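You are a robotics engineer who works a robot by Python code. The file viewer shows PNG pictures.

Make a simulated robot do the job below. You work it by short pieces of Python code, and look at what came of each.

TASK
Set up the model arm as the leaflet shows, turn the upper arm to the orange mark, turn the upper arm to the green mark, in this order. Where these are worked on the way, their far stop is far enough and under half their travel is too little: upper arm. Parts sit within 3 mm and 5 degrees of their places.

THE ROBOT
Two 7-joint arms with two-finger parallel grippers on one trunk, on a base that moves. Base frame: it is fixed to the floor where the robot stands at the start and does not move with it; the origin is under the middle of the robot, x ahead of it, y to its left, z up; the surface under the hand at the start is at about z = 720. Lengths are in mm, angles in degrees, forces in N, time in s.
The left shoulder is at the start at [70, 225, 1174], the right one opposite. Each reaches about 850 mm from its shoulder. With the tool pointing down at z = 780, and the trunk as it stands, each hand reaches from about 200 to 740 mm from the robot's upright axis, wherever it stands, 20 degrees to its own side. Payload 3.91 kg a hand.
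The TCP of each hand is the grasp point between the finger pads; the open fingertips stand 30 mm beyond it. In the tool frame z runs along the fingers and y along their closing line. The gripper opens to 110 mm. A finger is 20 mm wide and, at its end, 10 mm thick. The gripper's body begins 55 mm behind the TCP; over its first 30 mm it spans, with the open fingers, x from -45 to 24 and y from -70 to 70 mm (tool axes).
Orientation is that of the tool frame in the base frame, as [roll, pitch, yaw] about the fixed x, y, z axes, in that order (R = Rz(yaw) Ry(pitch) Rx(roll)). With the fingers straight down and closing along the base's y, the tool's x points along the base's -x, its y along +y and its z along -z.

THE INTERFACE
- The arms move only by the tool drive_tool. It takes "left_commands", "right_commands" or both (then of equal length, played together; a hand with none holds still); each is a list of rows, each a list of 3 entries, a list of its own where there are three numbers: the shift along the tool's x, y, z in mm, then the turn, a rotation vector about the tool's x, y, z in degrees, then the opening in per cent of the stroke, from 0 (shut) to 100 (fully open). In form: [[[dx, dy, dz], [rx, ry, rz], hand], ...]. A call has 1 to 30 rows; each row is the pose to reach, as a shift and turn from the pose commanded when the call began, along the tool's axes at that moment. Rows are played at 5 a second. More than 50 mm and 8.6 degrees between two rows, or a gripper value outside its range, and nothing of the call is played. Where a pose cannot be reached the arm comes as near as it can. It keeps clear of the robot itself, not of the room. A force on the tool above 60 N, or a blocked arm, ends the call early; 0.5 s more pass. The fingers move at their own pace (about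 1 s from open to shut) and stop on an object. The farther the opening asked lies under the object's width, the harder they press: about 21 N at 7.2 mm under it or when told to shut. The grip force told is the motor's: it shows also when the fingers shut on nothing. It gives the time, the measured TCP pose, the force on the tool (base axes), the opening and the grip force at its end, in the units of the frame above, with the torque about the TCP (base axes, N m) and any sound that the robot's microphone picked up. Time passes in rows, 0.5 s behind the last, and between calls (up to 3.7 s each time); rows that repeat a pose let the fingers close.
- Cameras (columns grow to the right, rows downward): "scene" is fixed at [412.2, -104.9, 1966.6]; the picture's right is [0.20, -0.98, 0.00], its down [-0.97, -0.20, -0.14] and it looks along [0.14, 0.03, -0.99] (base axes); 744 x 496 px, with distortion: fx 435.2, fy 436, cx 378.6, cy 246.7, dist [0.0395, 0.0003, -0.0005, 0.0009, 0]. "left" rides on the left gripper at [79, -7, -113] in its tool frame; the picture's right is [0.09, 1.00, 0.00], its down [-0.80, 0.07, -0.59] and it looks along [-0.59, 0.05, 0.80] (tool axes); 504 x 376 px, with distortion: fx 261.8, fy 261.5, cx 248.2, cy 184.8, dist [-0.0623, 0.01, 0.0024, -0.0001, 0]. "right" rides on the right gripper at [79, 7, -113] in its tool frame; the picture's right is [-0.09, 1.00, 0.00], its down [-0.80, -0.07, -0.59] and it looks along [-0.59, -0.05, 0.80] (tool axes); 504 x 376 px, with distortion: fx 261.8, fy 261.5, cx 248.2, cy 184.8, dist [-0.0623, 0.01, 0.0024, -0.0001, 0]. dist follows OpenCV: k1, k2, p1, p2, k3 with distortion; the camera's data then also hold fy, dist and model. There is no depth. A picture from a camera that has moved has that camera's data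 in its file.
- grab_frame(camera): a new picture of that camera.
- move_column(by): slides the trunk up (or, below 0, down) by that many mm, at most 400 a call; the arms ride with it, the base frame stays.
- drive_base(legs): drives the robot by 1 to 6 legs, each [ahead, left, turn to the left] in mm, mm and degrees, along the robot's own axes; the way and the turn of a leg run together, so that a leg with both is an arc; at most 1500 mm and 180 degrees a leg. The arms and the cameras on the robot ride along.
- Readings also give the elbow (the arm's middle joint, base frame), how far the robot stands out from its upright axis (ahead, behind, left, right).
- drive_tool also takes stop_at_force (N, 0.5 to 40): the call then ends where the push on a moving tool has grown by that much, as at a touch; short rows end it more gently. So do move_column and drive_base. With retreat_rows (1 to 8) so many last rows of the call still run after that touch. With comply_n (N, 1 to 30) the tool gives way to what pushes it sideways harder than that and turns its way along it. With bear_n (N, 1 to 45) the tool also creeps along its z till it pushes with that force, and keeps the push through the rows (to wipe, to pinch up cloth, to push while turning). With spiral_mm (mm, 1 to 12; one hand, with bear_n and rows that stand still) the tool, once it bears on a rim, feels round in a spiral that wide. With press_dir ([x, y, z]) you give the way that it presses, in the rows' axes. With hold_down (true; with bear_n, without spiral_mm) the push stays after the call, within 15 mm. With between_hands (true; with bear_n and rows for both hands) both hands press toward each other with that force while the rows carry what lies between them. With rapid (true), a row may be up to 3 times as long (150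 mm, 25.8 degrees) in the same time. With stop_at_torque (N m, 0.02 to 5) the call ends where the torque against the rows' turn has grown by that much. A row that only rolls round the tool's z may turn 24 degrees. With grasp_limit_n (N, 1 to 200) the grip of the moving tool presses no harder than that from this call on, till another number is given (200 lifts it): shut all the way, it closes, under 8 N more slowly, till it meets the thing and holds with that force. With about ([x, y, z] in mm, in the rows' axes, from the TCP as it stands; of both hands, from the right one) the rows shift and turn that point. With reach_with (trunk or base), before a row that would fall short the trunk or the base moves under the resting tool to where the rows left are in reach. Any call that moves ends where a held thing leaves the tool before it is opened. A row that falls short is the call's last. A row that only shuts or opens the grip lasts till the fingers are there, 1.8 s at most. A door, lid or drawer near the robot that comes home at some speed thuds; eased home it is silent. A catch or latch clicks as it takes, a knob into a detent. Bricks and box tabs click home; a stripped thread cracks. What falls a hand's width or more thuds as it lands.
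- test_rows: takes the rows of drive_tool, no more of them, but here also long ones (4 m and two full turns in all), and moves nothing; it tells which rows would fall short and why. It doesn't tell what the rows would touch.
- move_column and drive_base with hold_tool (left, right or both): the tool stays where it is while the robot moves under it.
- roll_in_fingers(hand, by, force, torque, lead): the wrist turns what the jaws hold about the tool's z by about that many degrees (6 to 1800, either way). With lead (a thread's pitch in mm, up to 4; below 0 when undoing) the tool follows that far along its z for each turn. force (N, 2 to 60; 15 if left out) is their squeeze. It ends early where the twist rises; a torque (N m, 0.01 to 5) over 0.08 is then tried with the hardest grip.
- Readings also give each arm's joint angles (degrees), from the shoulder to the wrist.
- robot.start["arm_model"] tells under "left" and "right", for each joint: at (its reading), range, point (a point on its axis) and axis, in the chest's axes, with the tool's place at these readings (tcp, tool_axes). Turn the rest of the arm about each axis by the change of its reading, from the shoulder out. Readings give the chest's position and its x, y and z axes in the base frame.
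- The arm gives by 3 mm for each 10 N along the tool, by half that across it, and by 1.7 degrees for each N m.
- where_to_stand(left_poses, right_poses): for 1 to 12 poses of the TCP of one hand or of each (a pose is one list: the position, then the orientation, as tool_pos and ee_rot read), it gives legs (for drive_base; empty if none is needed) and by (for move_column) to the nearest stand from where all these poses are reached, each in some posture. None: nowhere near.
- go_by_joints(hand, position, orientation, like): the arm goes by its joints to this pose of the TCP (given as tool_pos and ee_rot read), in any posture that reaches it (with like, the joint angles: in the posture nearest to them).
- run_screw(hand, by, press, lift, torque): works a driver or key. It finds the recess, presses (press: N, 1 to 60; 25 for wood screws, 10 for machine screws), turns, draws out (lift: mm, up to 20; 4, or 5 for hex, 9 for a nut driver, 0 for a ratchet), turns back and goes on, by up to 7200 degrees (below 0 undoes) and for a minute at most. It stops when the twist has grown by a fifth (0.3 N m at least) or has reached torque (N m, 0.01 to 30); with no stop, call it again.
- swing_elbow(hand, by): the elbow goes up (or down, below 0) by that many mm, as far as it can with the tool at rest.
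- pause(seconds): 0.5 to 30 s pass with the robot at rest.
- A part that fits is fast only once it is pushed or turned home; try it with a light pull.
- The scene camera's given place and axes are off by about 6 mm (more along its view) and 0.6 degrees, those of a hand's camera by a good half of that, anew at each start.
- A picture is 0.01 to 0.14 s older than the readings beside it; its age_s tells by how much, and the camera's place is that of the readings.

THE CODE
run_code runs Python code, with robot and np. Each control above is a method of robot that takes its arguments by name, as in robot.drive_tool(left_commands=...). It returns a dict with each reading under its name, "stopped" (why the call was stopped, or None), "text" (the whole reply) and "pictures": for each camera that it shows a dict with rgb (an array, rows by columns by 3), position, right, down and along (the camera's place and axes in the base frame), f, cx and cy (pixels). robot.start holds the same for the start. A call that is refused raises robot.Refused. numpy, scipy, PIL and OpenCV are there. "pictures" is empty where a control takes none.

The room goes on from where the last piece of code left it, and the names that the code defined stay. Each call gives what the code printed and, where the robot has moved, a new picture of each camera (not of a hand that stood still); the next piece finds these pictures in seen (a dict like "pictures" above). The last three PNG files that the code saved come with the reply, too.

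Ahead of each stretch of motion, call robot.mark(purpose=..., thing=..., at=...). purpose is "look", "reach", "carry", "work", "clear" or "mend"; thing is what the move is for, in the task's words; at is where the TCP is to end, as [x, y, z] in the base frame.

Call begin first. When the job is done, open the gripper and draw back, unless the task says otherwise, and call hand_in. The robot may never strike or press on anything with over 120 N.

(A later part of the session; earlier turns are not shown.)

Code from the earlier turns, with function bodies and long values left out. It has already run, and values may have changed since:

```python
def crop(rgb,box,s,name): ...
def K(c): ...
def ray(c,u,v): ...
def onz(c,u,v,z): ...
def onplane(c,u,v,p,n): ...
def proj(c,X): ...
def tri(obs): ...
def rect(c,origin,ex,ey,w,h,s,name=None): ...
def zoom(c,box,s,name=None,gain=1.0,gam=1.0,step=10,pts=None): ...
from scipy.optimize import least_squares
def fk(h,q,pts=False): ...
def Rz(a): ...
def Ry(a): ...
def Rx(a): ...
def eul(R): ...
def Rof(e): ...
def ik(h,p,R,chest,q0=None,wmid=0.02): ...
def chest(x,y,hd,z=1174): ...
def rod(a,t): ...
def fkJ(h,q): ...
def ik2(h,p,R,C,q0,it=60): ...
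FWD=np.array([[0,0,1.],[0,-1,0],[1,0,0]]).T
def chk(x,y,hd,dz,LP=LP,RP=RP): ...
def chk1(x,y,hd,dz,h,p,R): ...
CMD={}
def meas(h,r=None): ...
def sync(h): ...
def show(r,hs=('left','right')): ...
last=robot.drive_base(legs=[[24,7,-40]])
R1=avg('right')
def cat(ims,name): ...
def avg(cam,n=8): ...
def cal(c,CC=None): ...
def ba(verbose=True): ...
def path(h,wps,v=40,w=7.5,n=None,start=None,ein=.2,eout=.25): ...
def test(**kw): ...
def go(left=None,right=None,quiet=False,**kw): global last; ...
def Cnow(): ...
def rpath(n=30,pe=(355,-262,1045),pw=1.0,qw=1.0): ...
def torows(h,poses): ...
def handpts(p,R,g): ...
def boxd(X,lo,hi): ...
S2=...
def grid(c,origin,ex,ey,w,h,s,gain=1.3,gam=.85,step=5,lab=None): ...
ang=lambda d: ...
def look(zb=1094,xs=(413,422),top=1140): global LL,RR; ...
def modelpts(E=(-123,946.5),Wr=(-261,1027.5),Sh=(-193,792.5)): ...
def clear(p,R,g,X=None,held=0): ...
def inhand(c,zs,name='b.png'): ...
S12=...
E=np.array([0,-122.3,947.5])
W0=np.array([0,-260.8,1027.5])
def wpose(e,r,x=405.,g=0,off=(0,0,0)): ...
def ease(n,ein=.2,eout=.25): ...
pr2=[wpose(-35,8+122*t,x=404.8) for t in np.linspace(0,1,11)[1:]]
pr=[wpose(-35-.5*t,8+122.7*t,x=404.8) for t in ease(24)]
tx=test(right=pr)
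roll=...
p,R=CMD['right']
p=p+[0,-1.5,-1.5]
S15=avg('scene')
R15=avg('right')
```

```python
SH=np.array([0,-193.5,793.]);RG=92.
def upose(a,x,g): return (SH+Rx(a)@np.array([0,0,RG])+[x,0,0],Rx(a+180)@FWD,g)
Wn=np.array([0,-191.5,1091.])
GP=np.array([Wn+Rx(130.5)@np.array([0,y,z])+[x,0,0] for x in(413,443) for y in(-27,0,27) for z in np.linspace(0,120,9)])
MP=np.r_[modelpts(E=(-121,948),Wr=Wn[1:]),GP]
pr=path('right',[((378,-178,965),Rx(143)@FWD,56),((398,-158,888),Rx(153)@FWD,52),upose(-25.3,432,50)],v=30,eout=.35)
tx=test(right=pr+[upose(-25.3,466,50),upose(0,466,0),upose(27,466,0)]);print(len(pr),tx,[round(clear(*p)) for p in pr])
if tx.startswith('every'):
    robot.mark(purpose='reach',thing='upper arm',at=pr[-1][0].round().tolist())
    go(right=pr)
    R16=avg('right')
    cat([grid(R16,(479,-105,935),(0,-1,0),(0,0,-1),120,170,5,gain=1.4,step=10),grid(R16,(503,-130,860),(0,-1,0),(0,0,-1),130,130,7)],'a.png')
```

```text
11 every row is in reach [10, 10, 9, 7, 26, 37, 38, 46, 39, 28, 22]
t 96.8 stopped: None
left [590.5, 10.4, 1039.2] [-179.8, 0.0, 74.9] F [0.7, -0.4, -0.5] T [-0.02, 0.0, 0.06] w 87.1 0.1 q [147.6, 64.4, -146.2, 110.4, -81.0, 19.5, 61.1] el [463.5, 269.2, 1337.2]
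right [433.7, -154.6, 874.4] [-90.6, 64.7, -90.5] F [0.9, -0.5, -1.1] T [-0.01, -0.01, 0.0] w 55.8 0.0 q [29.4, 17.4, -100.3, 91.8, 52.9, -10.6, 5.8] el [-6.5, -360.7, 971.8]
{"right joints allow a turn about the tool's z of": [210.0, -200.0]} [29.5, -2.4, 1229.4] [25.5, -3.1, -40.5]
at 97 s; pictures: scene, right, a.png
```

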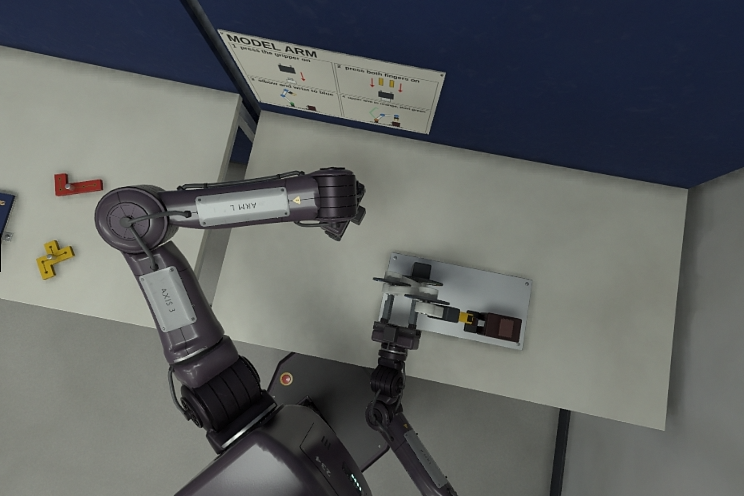

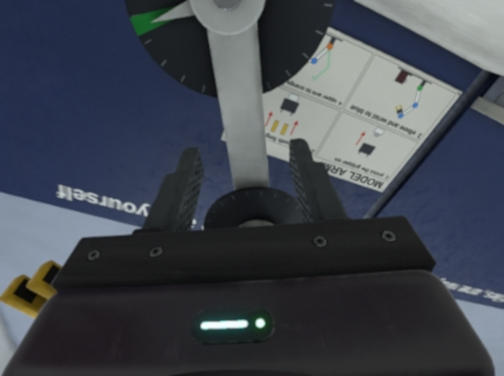

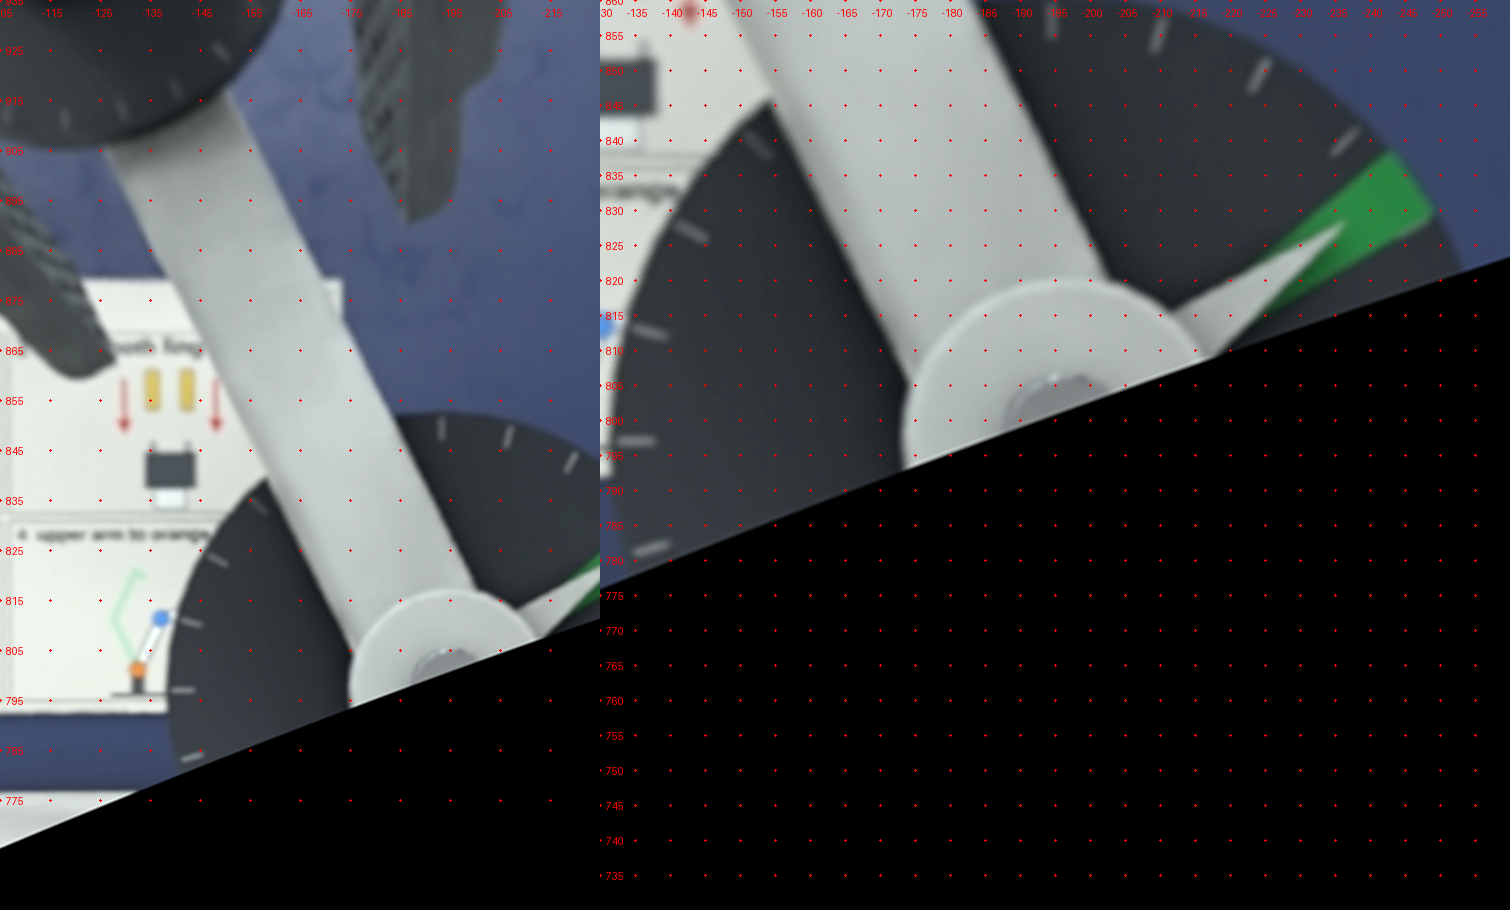

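```python
SH=np.array([0,-194.,795.]);RG=91.
pr=path('right',[upose(-26.5,465,42)],v=12);pr+=[upose(-26.5,465,0)]
robot.mark(purpose='reach',thing='upper arm',at=pr[-1][0].round().tolist())
go(right=pr)
R17=avg('right')
grid(R17,(503,-130,860),(0,-1,0),(0,0,-1),130,130,6).save('a.png')
if 22<last['right_gripper_width']<33 and not last['stopped']:
    pr=[upose(-26.5+41.5*t,465,0) for t in ease(16,eout=.1)]
    tx=test(right=pr);print(tx)
    if tx.startswith('every'):
        robot.mark(purpose='work',thing='upper arm',at=upose(25,465,0)[0].round().tolist())
        go(right=pr,stop_at_force=38)
        R18=avg('right');S18=avg('scene')
        grid(R18,(503,-130,860),(0,-1,0),(0,0,-1),130,130,6).save('b.png')
        cat([zoom(c,(395,255,535,355),6,gain=1.3,gam=.9) for c in (S15,S18)],'c.png')
        print(roll(meas('right')[1]),pr[-1][0])
```

```text
t 98.7 stopped: None
left [590.9, 10.1, 1040.3] [-179.8, 0.0, 74.9] F [1.2, 0.5, 0.0] T [0.01, 0.01, 0.01] w 87.1 0.1 q [147.7, 64.4, -146.2, 110.4, -81.0, 19.5, 61.0] el [463.5, 269.2, 1337.2]
right [467.5, -153.0, 875.5] [-90.5, 63.9, -90.3] F [-0.6, -2.7, 0.1] T [0.01, 0.0, 0.0] w 27.7 21.1 q [31.5, 13.0, -99.0, 86.3, 50.4, -11.7, 7.9] el [18.7, -354.9, 973.8]
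{"right joints allow a turn about the tool's z of": [210.0, -210.0]} [28.7, -3.4, 1228.7] [25.5, -3.1, -40.5]
every row is in reach
t 102.4 stopped: None
left [591.3, 10.9, 1039.0] [-179.8, 0.0, 74.9] F [0.3, 0.0, -0.5] T [0.02, 0.03, -0.01] w 87.1 0.1 q [147.5, 64.2, -146.2, 110.3, -80.9, 19.6, 61.2] el [464.3, 268.9, 1337.0]
right [465.9, -211.4, 882.7] [91.0, 75.1, 91.7] F [-0.5, 9.6, -0.9] T [-0.28, 0.2, -0.02] w 29.1 20.9 q [27.7, 21.0, -86.8, 90.6, 39.0, -5.8, 48.4] el [-21.9, -372.8, 976.2]
{"right joints allow a turn about the tool's z of": [170.0, -250.0]} [28.2, 0.7, 1228.3] [25.5, -3.1, -40.5]
-165.1062665661623 [ 465.         -217.5525331   882.89925019]
at 102 s; pictures: scene, right, a.png, b.png, c.png
```

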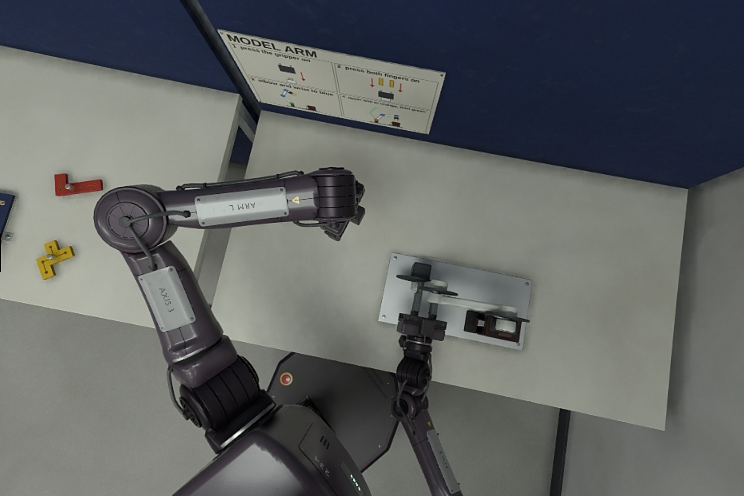

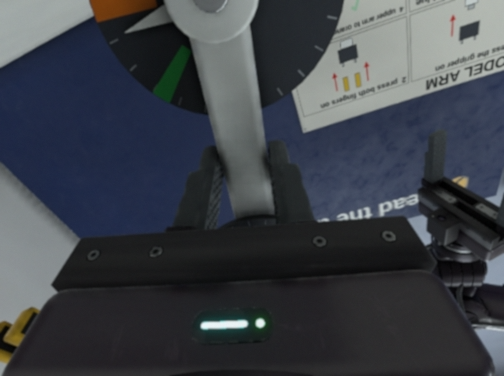

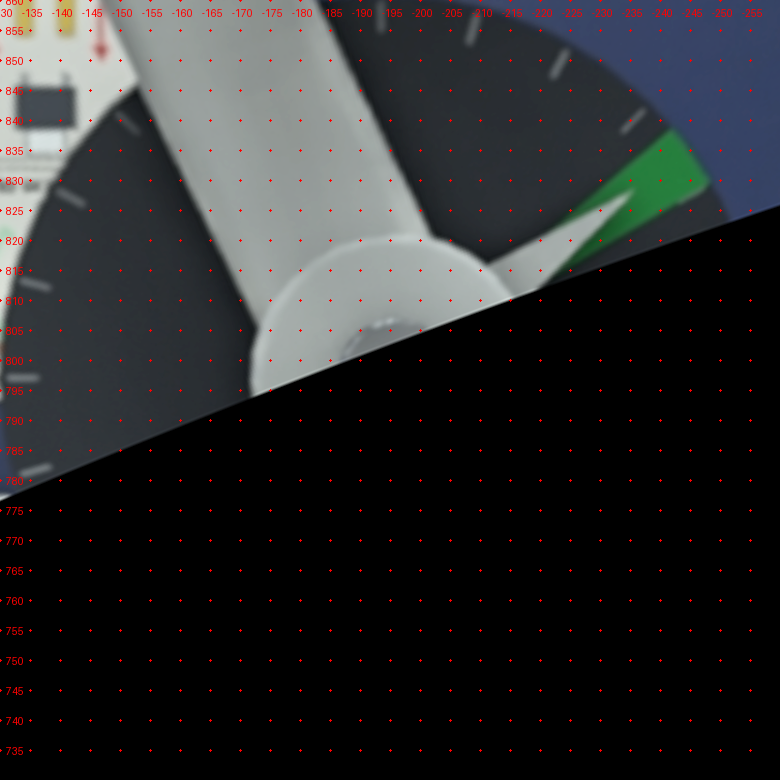

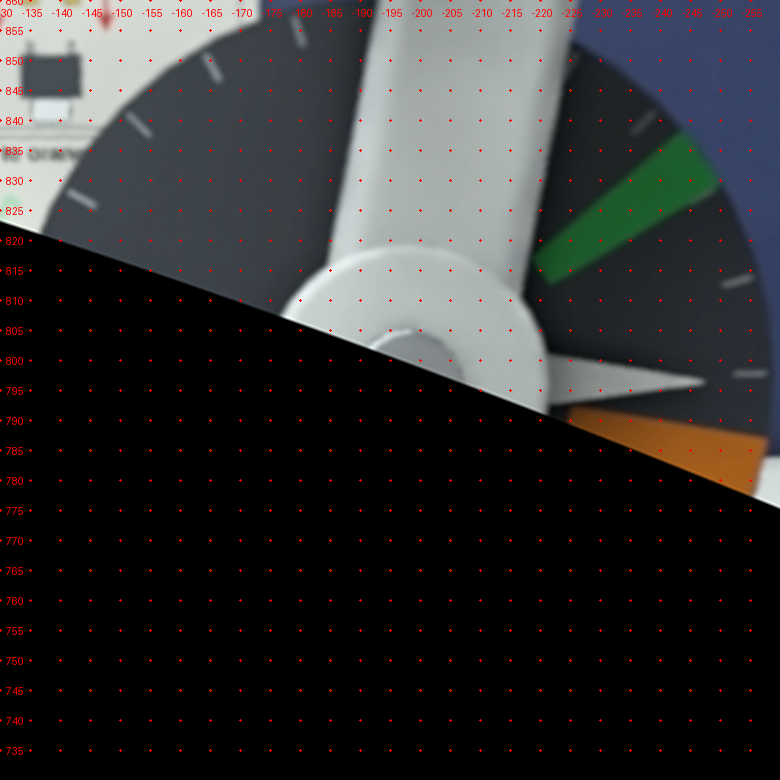

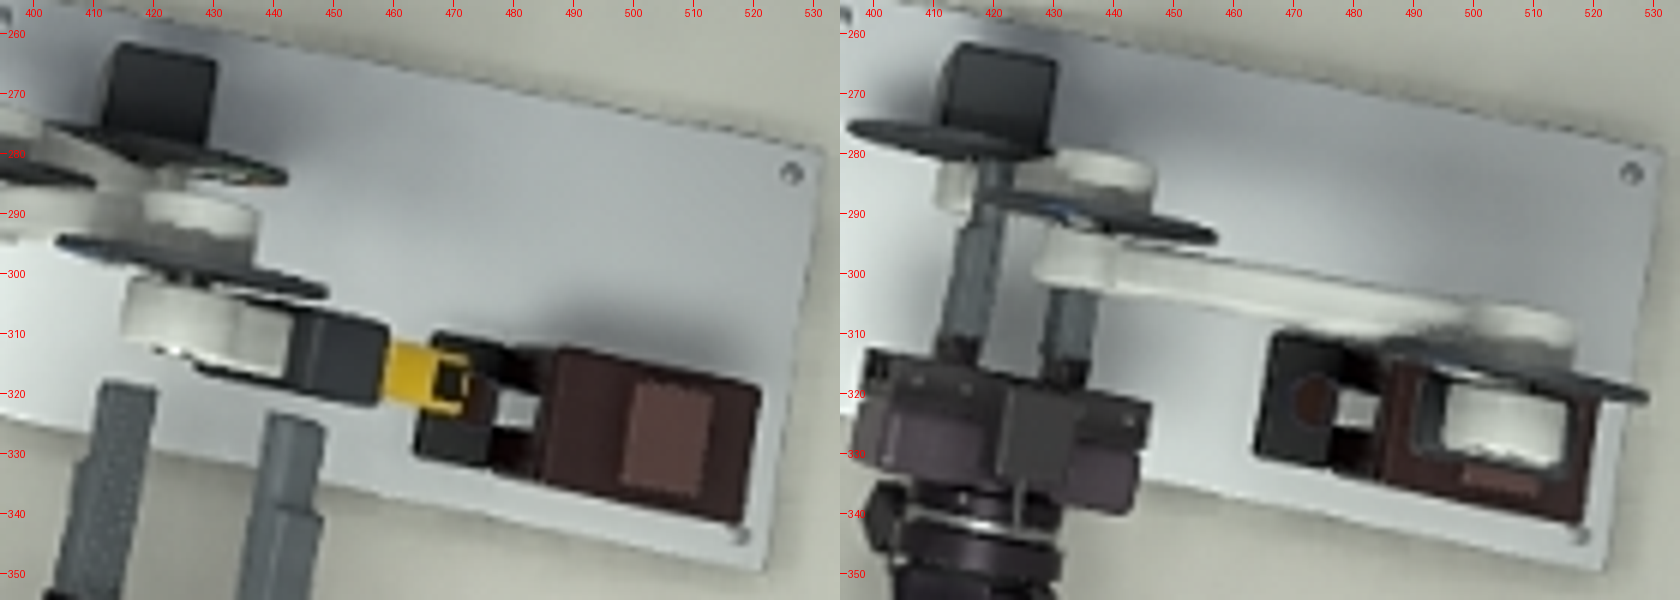

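```python
def upose2(a,r,x=465,g=0): return (SH+Rx(a)@np.array([0,0,RG])+[x,0,0],Rx(r+180)@FWD,g)
pr=[upose2(15+14.4*t,15+13*t) for t in ease(7,ein=.1,eout=.4)]
robot.mark(purpose='work',thing='upper arm',at=upose(25,465,0)[0].round().tolist())
go(right=pr,stop_at_force=15)
R19=avg('right');S19=avg('scene')
grid(R19,(503,-130,860),(0,-1,0),(0,0,-1),140,130,6).save('b.png')
cat([zoom(c,(395,255,545,355),5,gain=1.3,gam=.9) for c in (S18,S19)],'c.png')
print(roll(meas('right')[1]),pr[-1][0])
```

```text
t 104.2 stopped: None
left [591.1, 10.6, 1039.2] [-179.8, 0.0, 74.9] F [-0.9, 0.8, 1.0] T [-0.02, -0.01, 0.0] w 87.1 0.0 q [147.5, 64.2, -146.2, 110.2, -80.9, 19.6, 61.1] el [464.3, 268.9, 1337.0]
right [466.0, -233.3, 875.2] [90.4, 62.2, 90.9] F [-1.1, 7.2, 3.3] T [-0.17, 0.15, 0.02] w 28.8 21.2 q [25.7, 22.3, -82.4, 89.5, 35.5, -2.8, 61.5] el [-34.8, -371.8, 975.4]
{"right joints allow a turn about the tool's z of": [150.0, -270.0]} [27.7, 0.2, 1228.4] [25.5, -3.1, -40.5]
-152.20291621010875 [ 465.         -238.67224158  874.28045681]
at 104 s; pictures: scene, right, b.png, c.png
```

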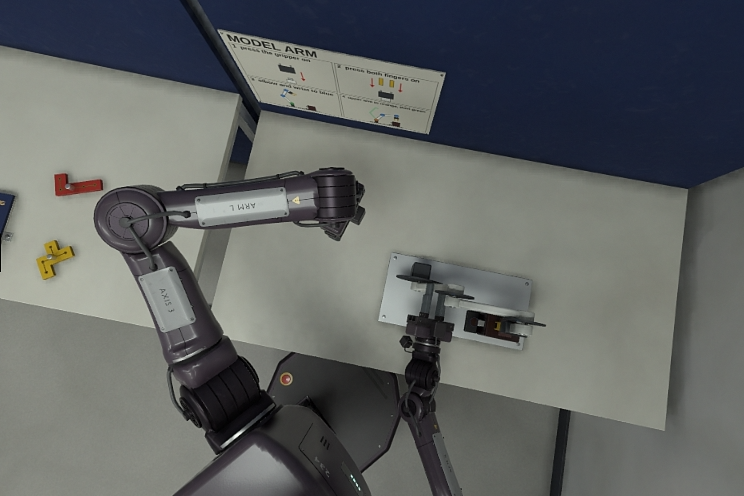

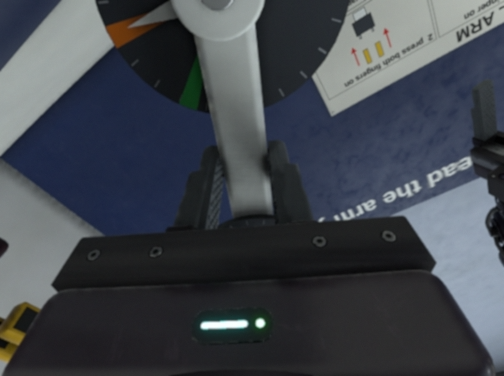

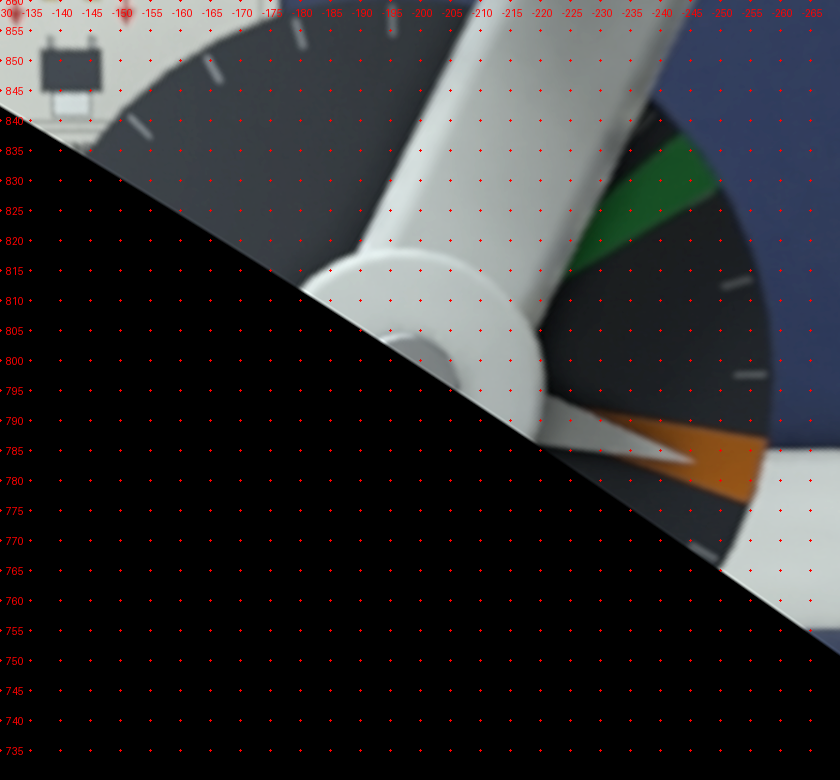

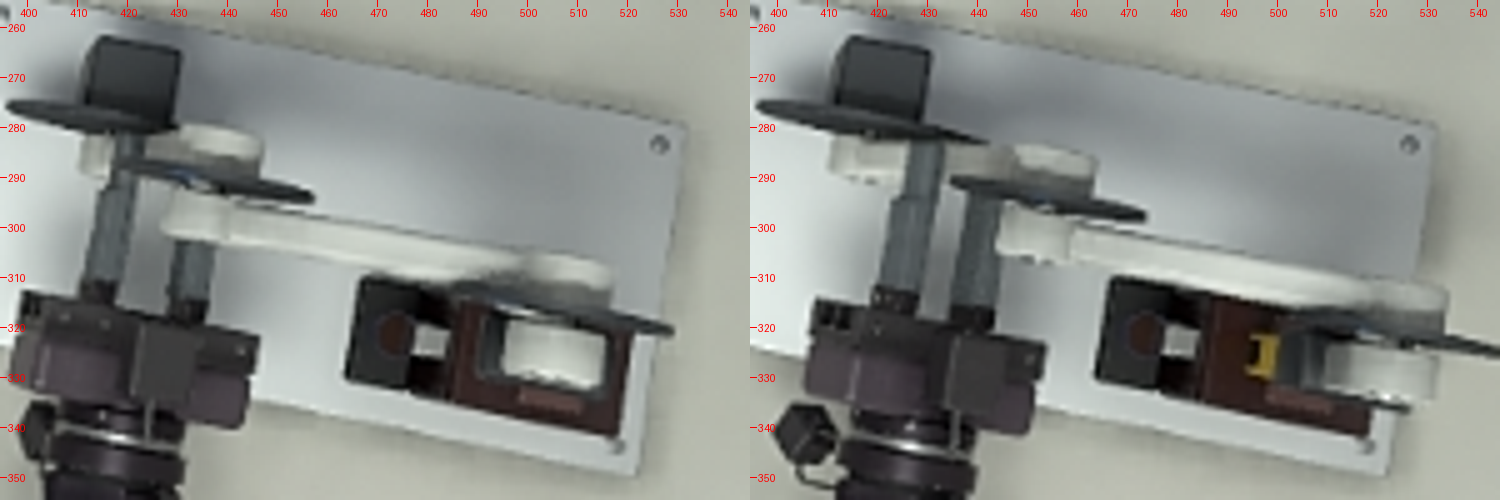

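```python
pr=[upose2(29.4-57.4*t,28-54.5*t) for t in ease(22,ein=.25,eout=.25)]
tx=test(right=pr);print(tx)
robot.mark(purpose='work',thing='upper arm',at=upose(-25,465,0)[0].round().tolist())
go(right=pr,stop_at_force=38)
R20=avg('right');S20=avg('scene')
grid(R20,(503,-130,860),(0,-1,0),(0,0,-1),140,90,7).save('b.png')
cat([zoom(c,(365,245,500,335),6,gain=1.3,gam=.9) for c in (S15,S20)],'c.png')
print(roll(meas('right')[1]),pr[-1][0])
```

```text
every row is in reach
t 109.1 stopped: None
left [590.1, 9.1, 1040.2] [-179.8, -0.1, 74.9] F [0.0, 0.2, 0.1] T [-0.06, 0.0, -0.06] w 87.1 0.0 q [147.6, 64.6, -146.4, 110.4, -80.9, 19.3, 60.9] el [464.4, 270.6, 1339.1]
right [467.3, -159.9, 878.9] [-89.1, 64.4, -89.8] F [-4.1, -14.6, 7.9] T [0.26, 0.04, -0.1] w 29.7 21.0 q [31.2, 13.1, -98.5, 86.0, 50.7, -11.2, 8.2] el [16.9, -353.3, 974.5]
{"right joints allow a turn about the tool's z of": [210.0, -210.0]} [28.4, -5.7, 1230.3] [25.5, -3.1, -40.5]
154.40013602015134 [ 465.         -151.27808779  875.34823095]
at 109 s; pictures: scene, right, b.png, c.png
```

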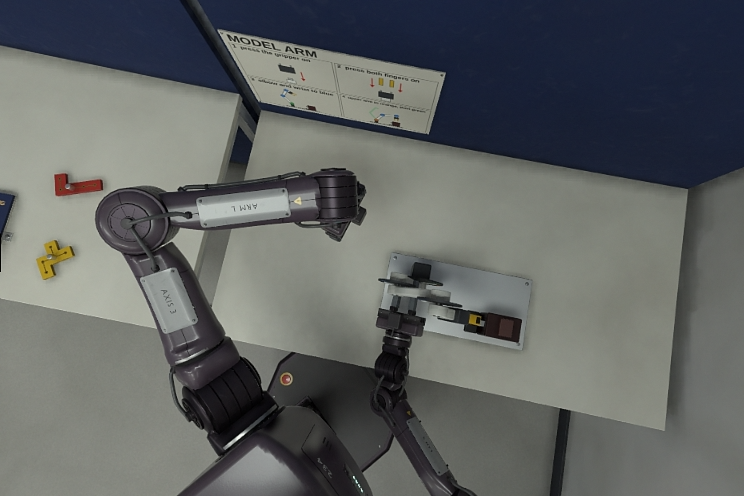

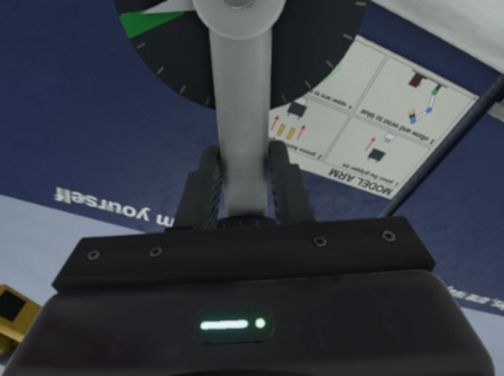

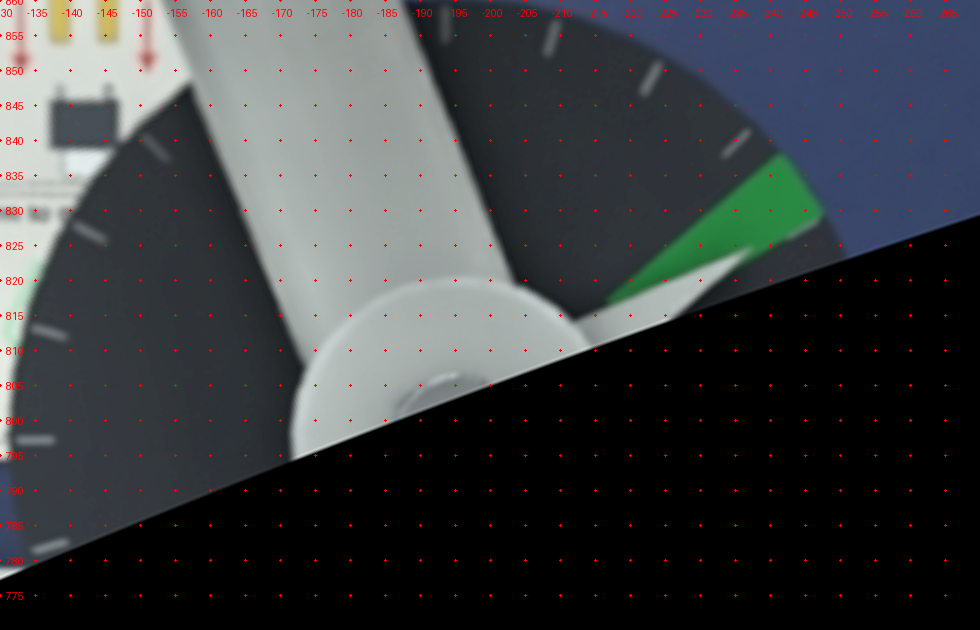

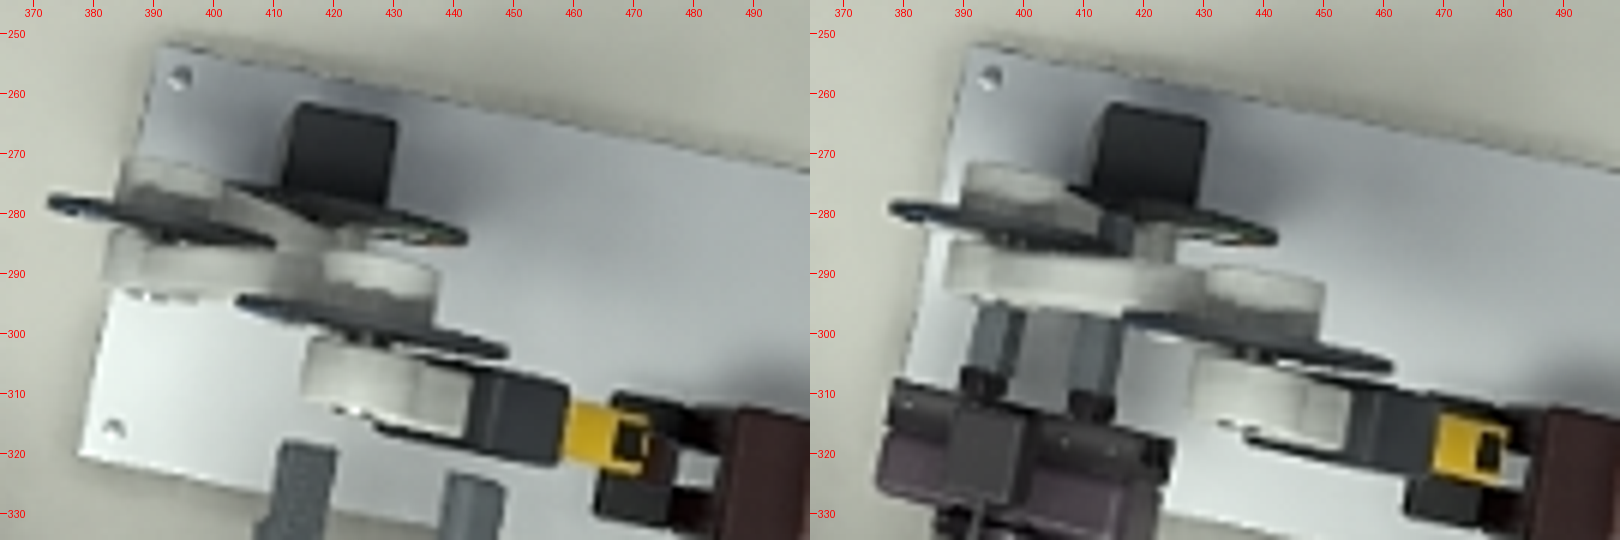

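```python
pr=[upose2(-28-3.7*t,-26.5-.8*t,x=465-.7*t) for t in (.4,.8,1)]
go(right=pr)
R21=avg('right')
grid(R21,(503,-130,860),(0,-1,0),(0,0,-1),140,90,7).save('b.png')
print(roll(meas('right')[1]),pr[-1][0])
```

```text
t 110.1 stopped: None
left [590.3, 9.4, 1040.1] [-179.8, -0.1, 74.9] F [-0.1, 0.9, 0.3] T [0.02, 0.0, -0.01] w 87.1 0.0 q [147.6, 64.6, -146.4, 110.3, -80.9, 19.3, 60.9] el [464.4, 270.6, 1339.1]
right [467.0, -155.3, 876.8] [-89.1, 63.7, -89.6] F [-2.5, -14.7, 8.6] T [0.19, 0.01, -0.04] w 28.7 21.1 q [30.9, 12.4, -98.7, 85.4, 51.2, -11.1, 7.1] el [21.3, -350.8, 971.4]
{"right joints allow a turn about the tool's z of": [210.0, -210.0]} [28.6, -5.3, 1230.3] [25.5, -3.1, -40.5]
153.70055460643084 [ 464.3        -146.18207975  872.42381096]
at 110 s; pictures: scene, right, b.png
```

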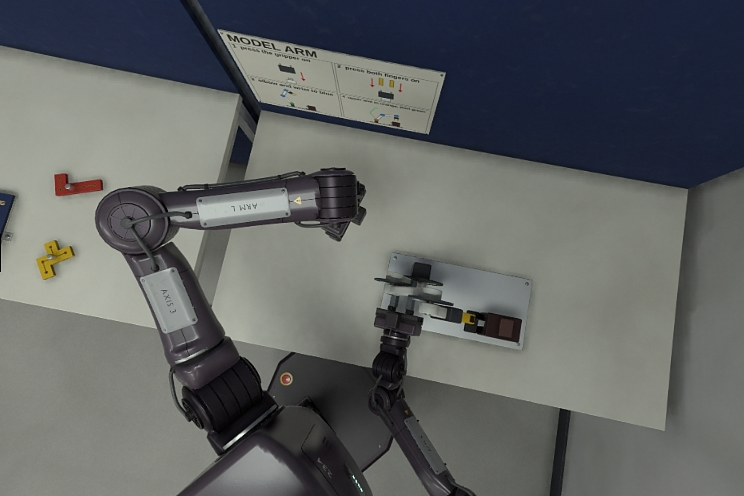

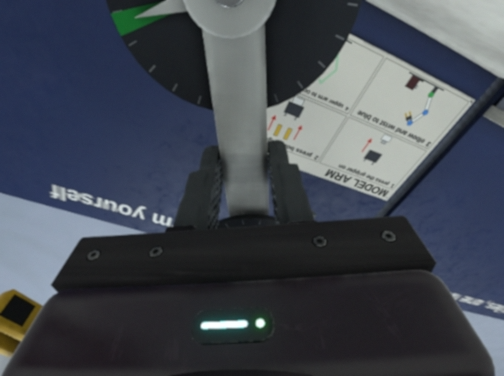

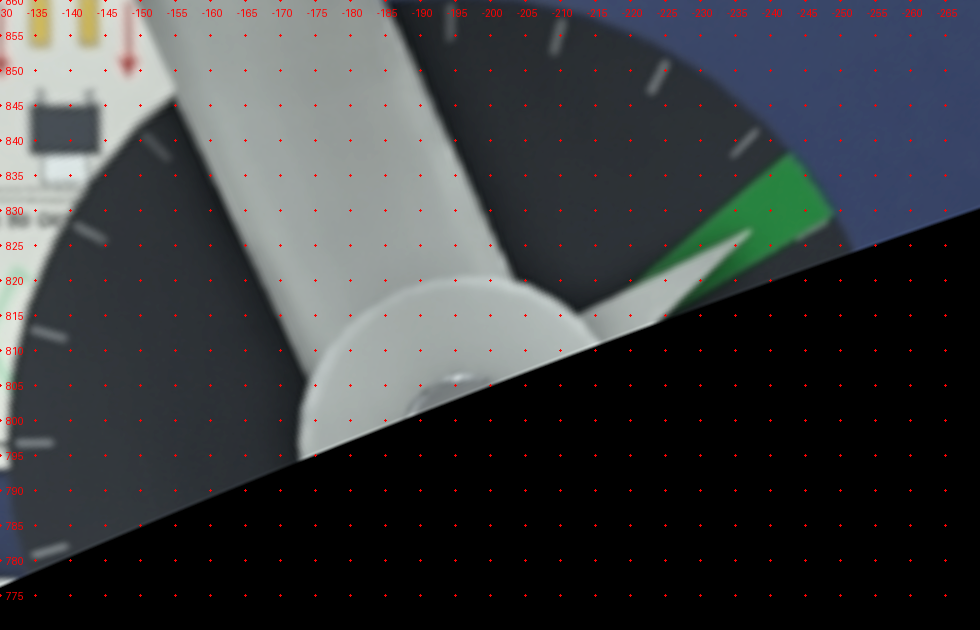

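```python
pr=[upose2(-28,-26.3),upose2(-25.6,-25.5),upose2(-25.6,-25.5,g=50)]
pr+=path('right',[upose2(-25.6,-25.5,x=430,g=65),upose2(-25.6,-25.5,x=372,g=70)],v=22,start=pr[-1])
tx=test(right=pr);print(tx)
if tx.startswith('every'):
    robot.mark(purpose='clear',thing='upper arm',at=pr[-1][0].round().tolist())
    go(right=pr)
    R22=avg('right');S22=avg('scene')
    cat([grid(R22,(503,-130,860),(0,-1,0),(0,0,-1),140,90,6),grid(R22,(473,-70,1000),(0,-1,0),(0,0,-1),105,105,6)],'b.png')
    cat([zoom(c,(365,245,500,335),6,gain=1.3,gam=.9) for c in (S15,S22)],'c.png')
```

```text
every row is in reach
t 112.8 stopped: None
left [591.4, 10.2, 1039.9] [-179.8, 0.0, 74.9] F [-0.9, -0.8, 0.3] T [-0.03, -0.03, -0.01] w 87.1 0.1 q [147.6, 64.4, -146.3, 110.2, -81.0, 19.5, 61.0] el [464.4, 270.6, 1339.1]
right [373.4, -154.9, 876.9] [-89.9, 64.7, -89.5] F [0.1, -0.7, -0.4] T [0.01, -0.02, 0.02] w 76.1 0.0 q [26.9, 24.6, -104.9, 100.8, 58.5, -7.9, 1.2] el [-42.5, -378.3, 974.6]
{"right joints allow a turn about the tool's z of": [220.0, -180.0]} [29.1, -2.3, 1229.5] [25.5, -3.1, -40.5]
at 113 s; pictures: scene, right, b.png, c.png
```

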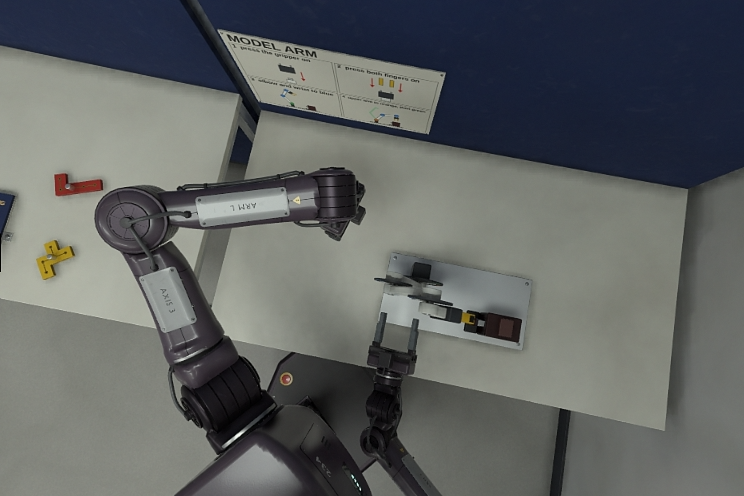

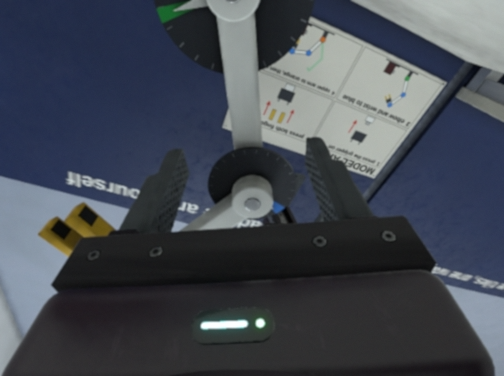

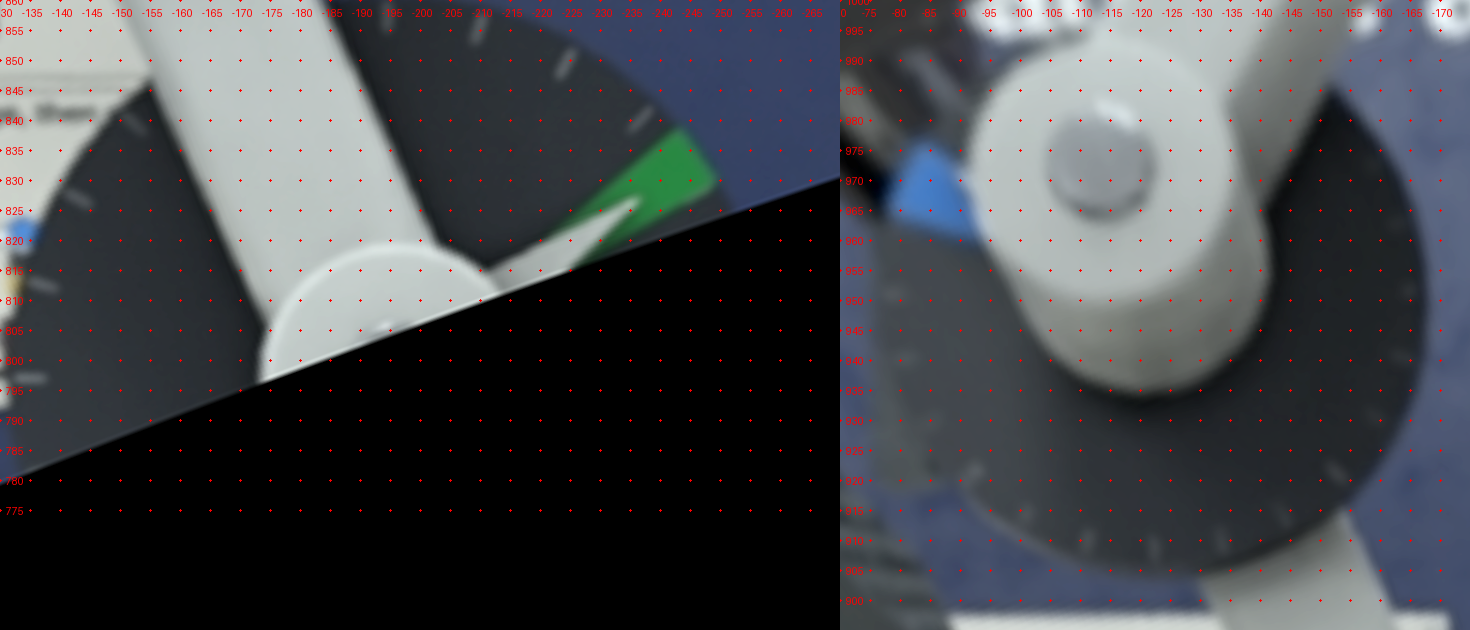

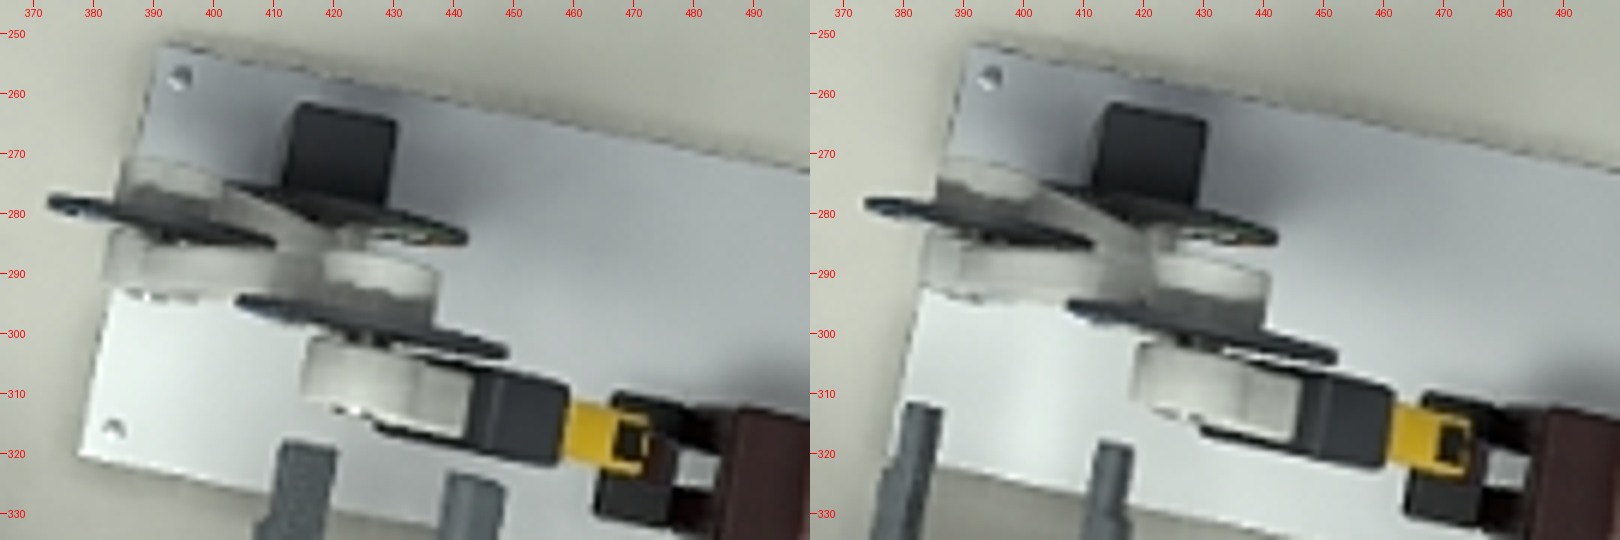

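```python
Sh=np.array([0,-194.5,797.]);El=Sh+Rx(-25)@[0,0,170];Wr=El+Rx(25)@[0,0,160]
def fpts(wa): return np.array([Wr+Rx(wa)@np.array([0,s*19+y,118.])+[x,0,0] for s in(-1,1) for y in(-7,7) for x in(418,438)])
a=zoom(R22,(20,170,290,270),6,gain=1.3,pts=proj(cal(R22),np.r_[fpts(130),[El+[448,0,0]],[El+Rx(25)@[0,s*14,t]+[449,0,0] for s in(-1,1) for t in(30,45,60,75)]]))
a.save('a.png')
zoom(S22,(365,265,490,335),12,'b.png',gain=1.3,pts=proj(cal(S22),np.r_[fpts(130),[Wr+[446,s*46,0] for s in(-1,1)],[El+[475,s*46,0] for s in(-1,1)]]))
```

```text
at 113 s; pictures: a.png, b.png
```

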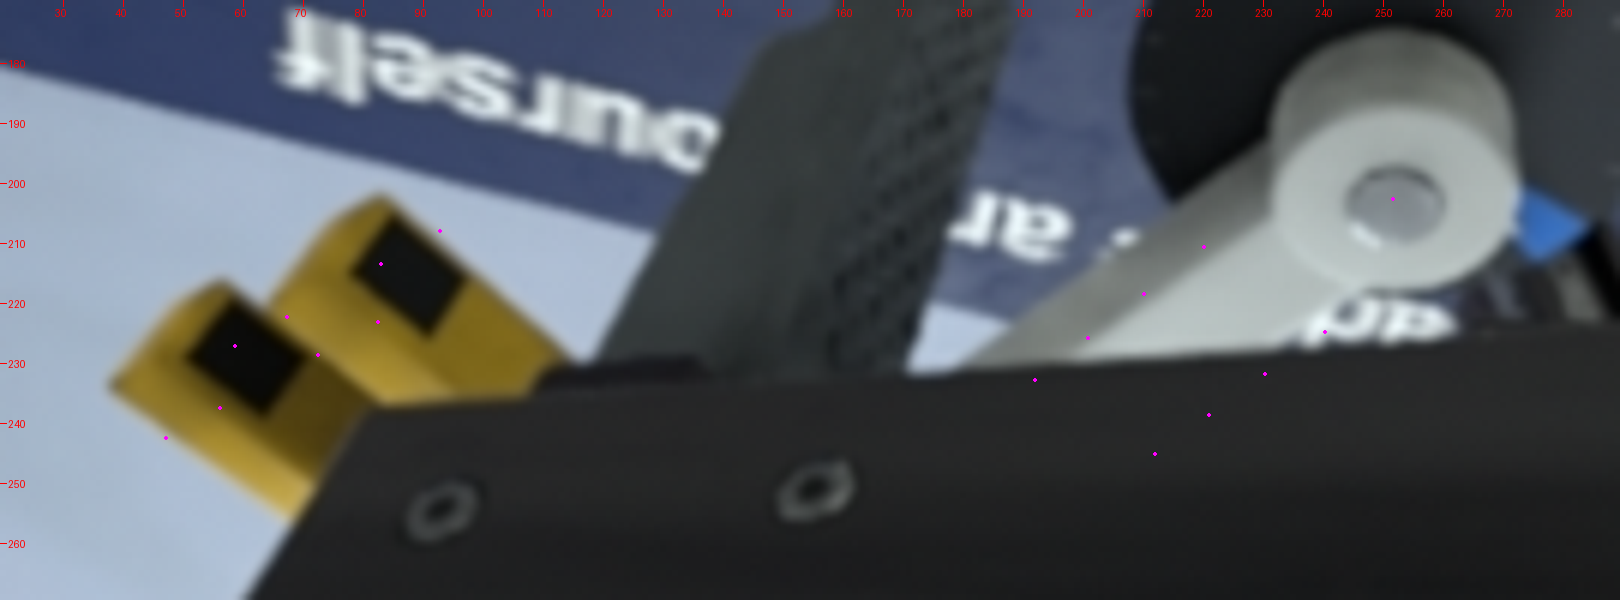

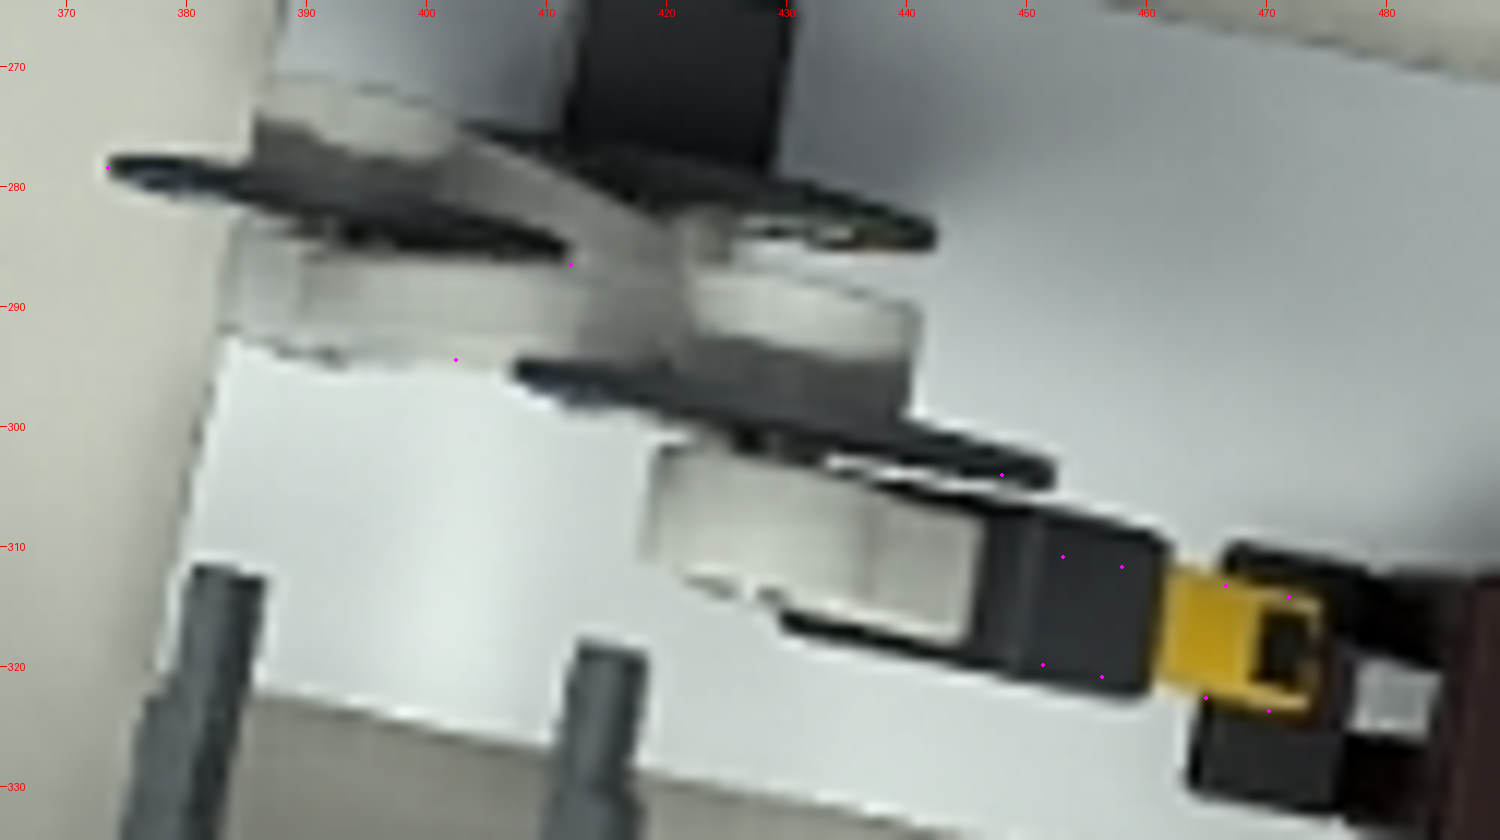

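```python
def chain(s,f,Sh=np.array([0,-194.5,795.])):
    El=Sh+Rx(s)@[0,0,170];return El,El+Rx(f)@[0,0,160]
def su(s,f):
    El,Wr=chain(s,f);return np.array([proj(cal(S22),[El+[475,k*46,0] for k in(-1,1)])[:,0].mean(),proj(cal(S22),[Wr+[446,k*46,0] for k in(-1,1)])[:,0].mean()])
for n,o in (('start',(392.6,454.9)),('after step 3',(391.4,426.5)),('now',(392.7,429.9))):
    r=least_squares(lambda x:su(*x)-o,[-25,40]).x;print(n,r.round(1),'elbow',round(r[1]-r[0],1))
# forearm and hand directions from edges in the right camera
def edge(c,a,b,x):
    d=onplane(cal(c),*b,(x,0,0),(1,0,0))-onplane(cal(c),*a,(x,0,0),(1,0,0));return round(np.degrees(np.arctan2(-d[1],d[2])),1)
print('forearm',edge(R22,(231,192),(178,230.5),468),'hand',edge(R22,(68,256.5),(37.5,234),419),edge(R22,(115,229.5),(84,202),437))
cat([grid(R22,(468,-100,1040),(0,-1,0),(0,0,-1),90,110,7,gain=1.4,step=10),grid(R15,(471,-70,985),(0,-1,0),(0,0,-1),60,55,14,gain=1.4)],'a.png')
```

```text
start [-25.1  60.7] elbow 85.9
after step 3 [-26.2  27.6] elbow 53.7
now [-25.   29.2] elbow 54.2
forearm 28.1 hand 133.7 132.9
at 113 s; pictures: a.png
```

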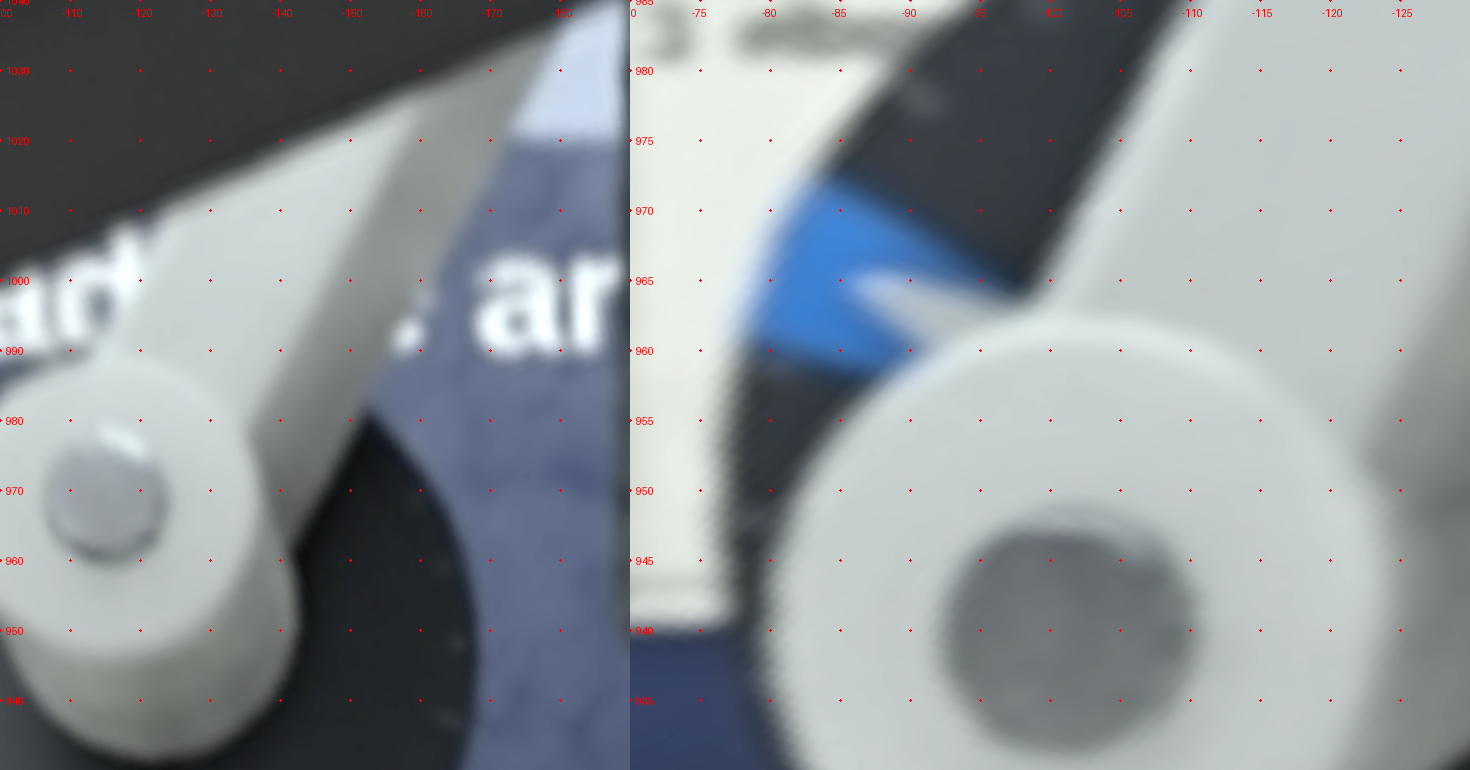

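Request:
hand_in()

```text
Handed in.
```

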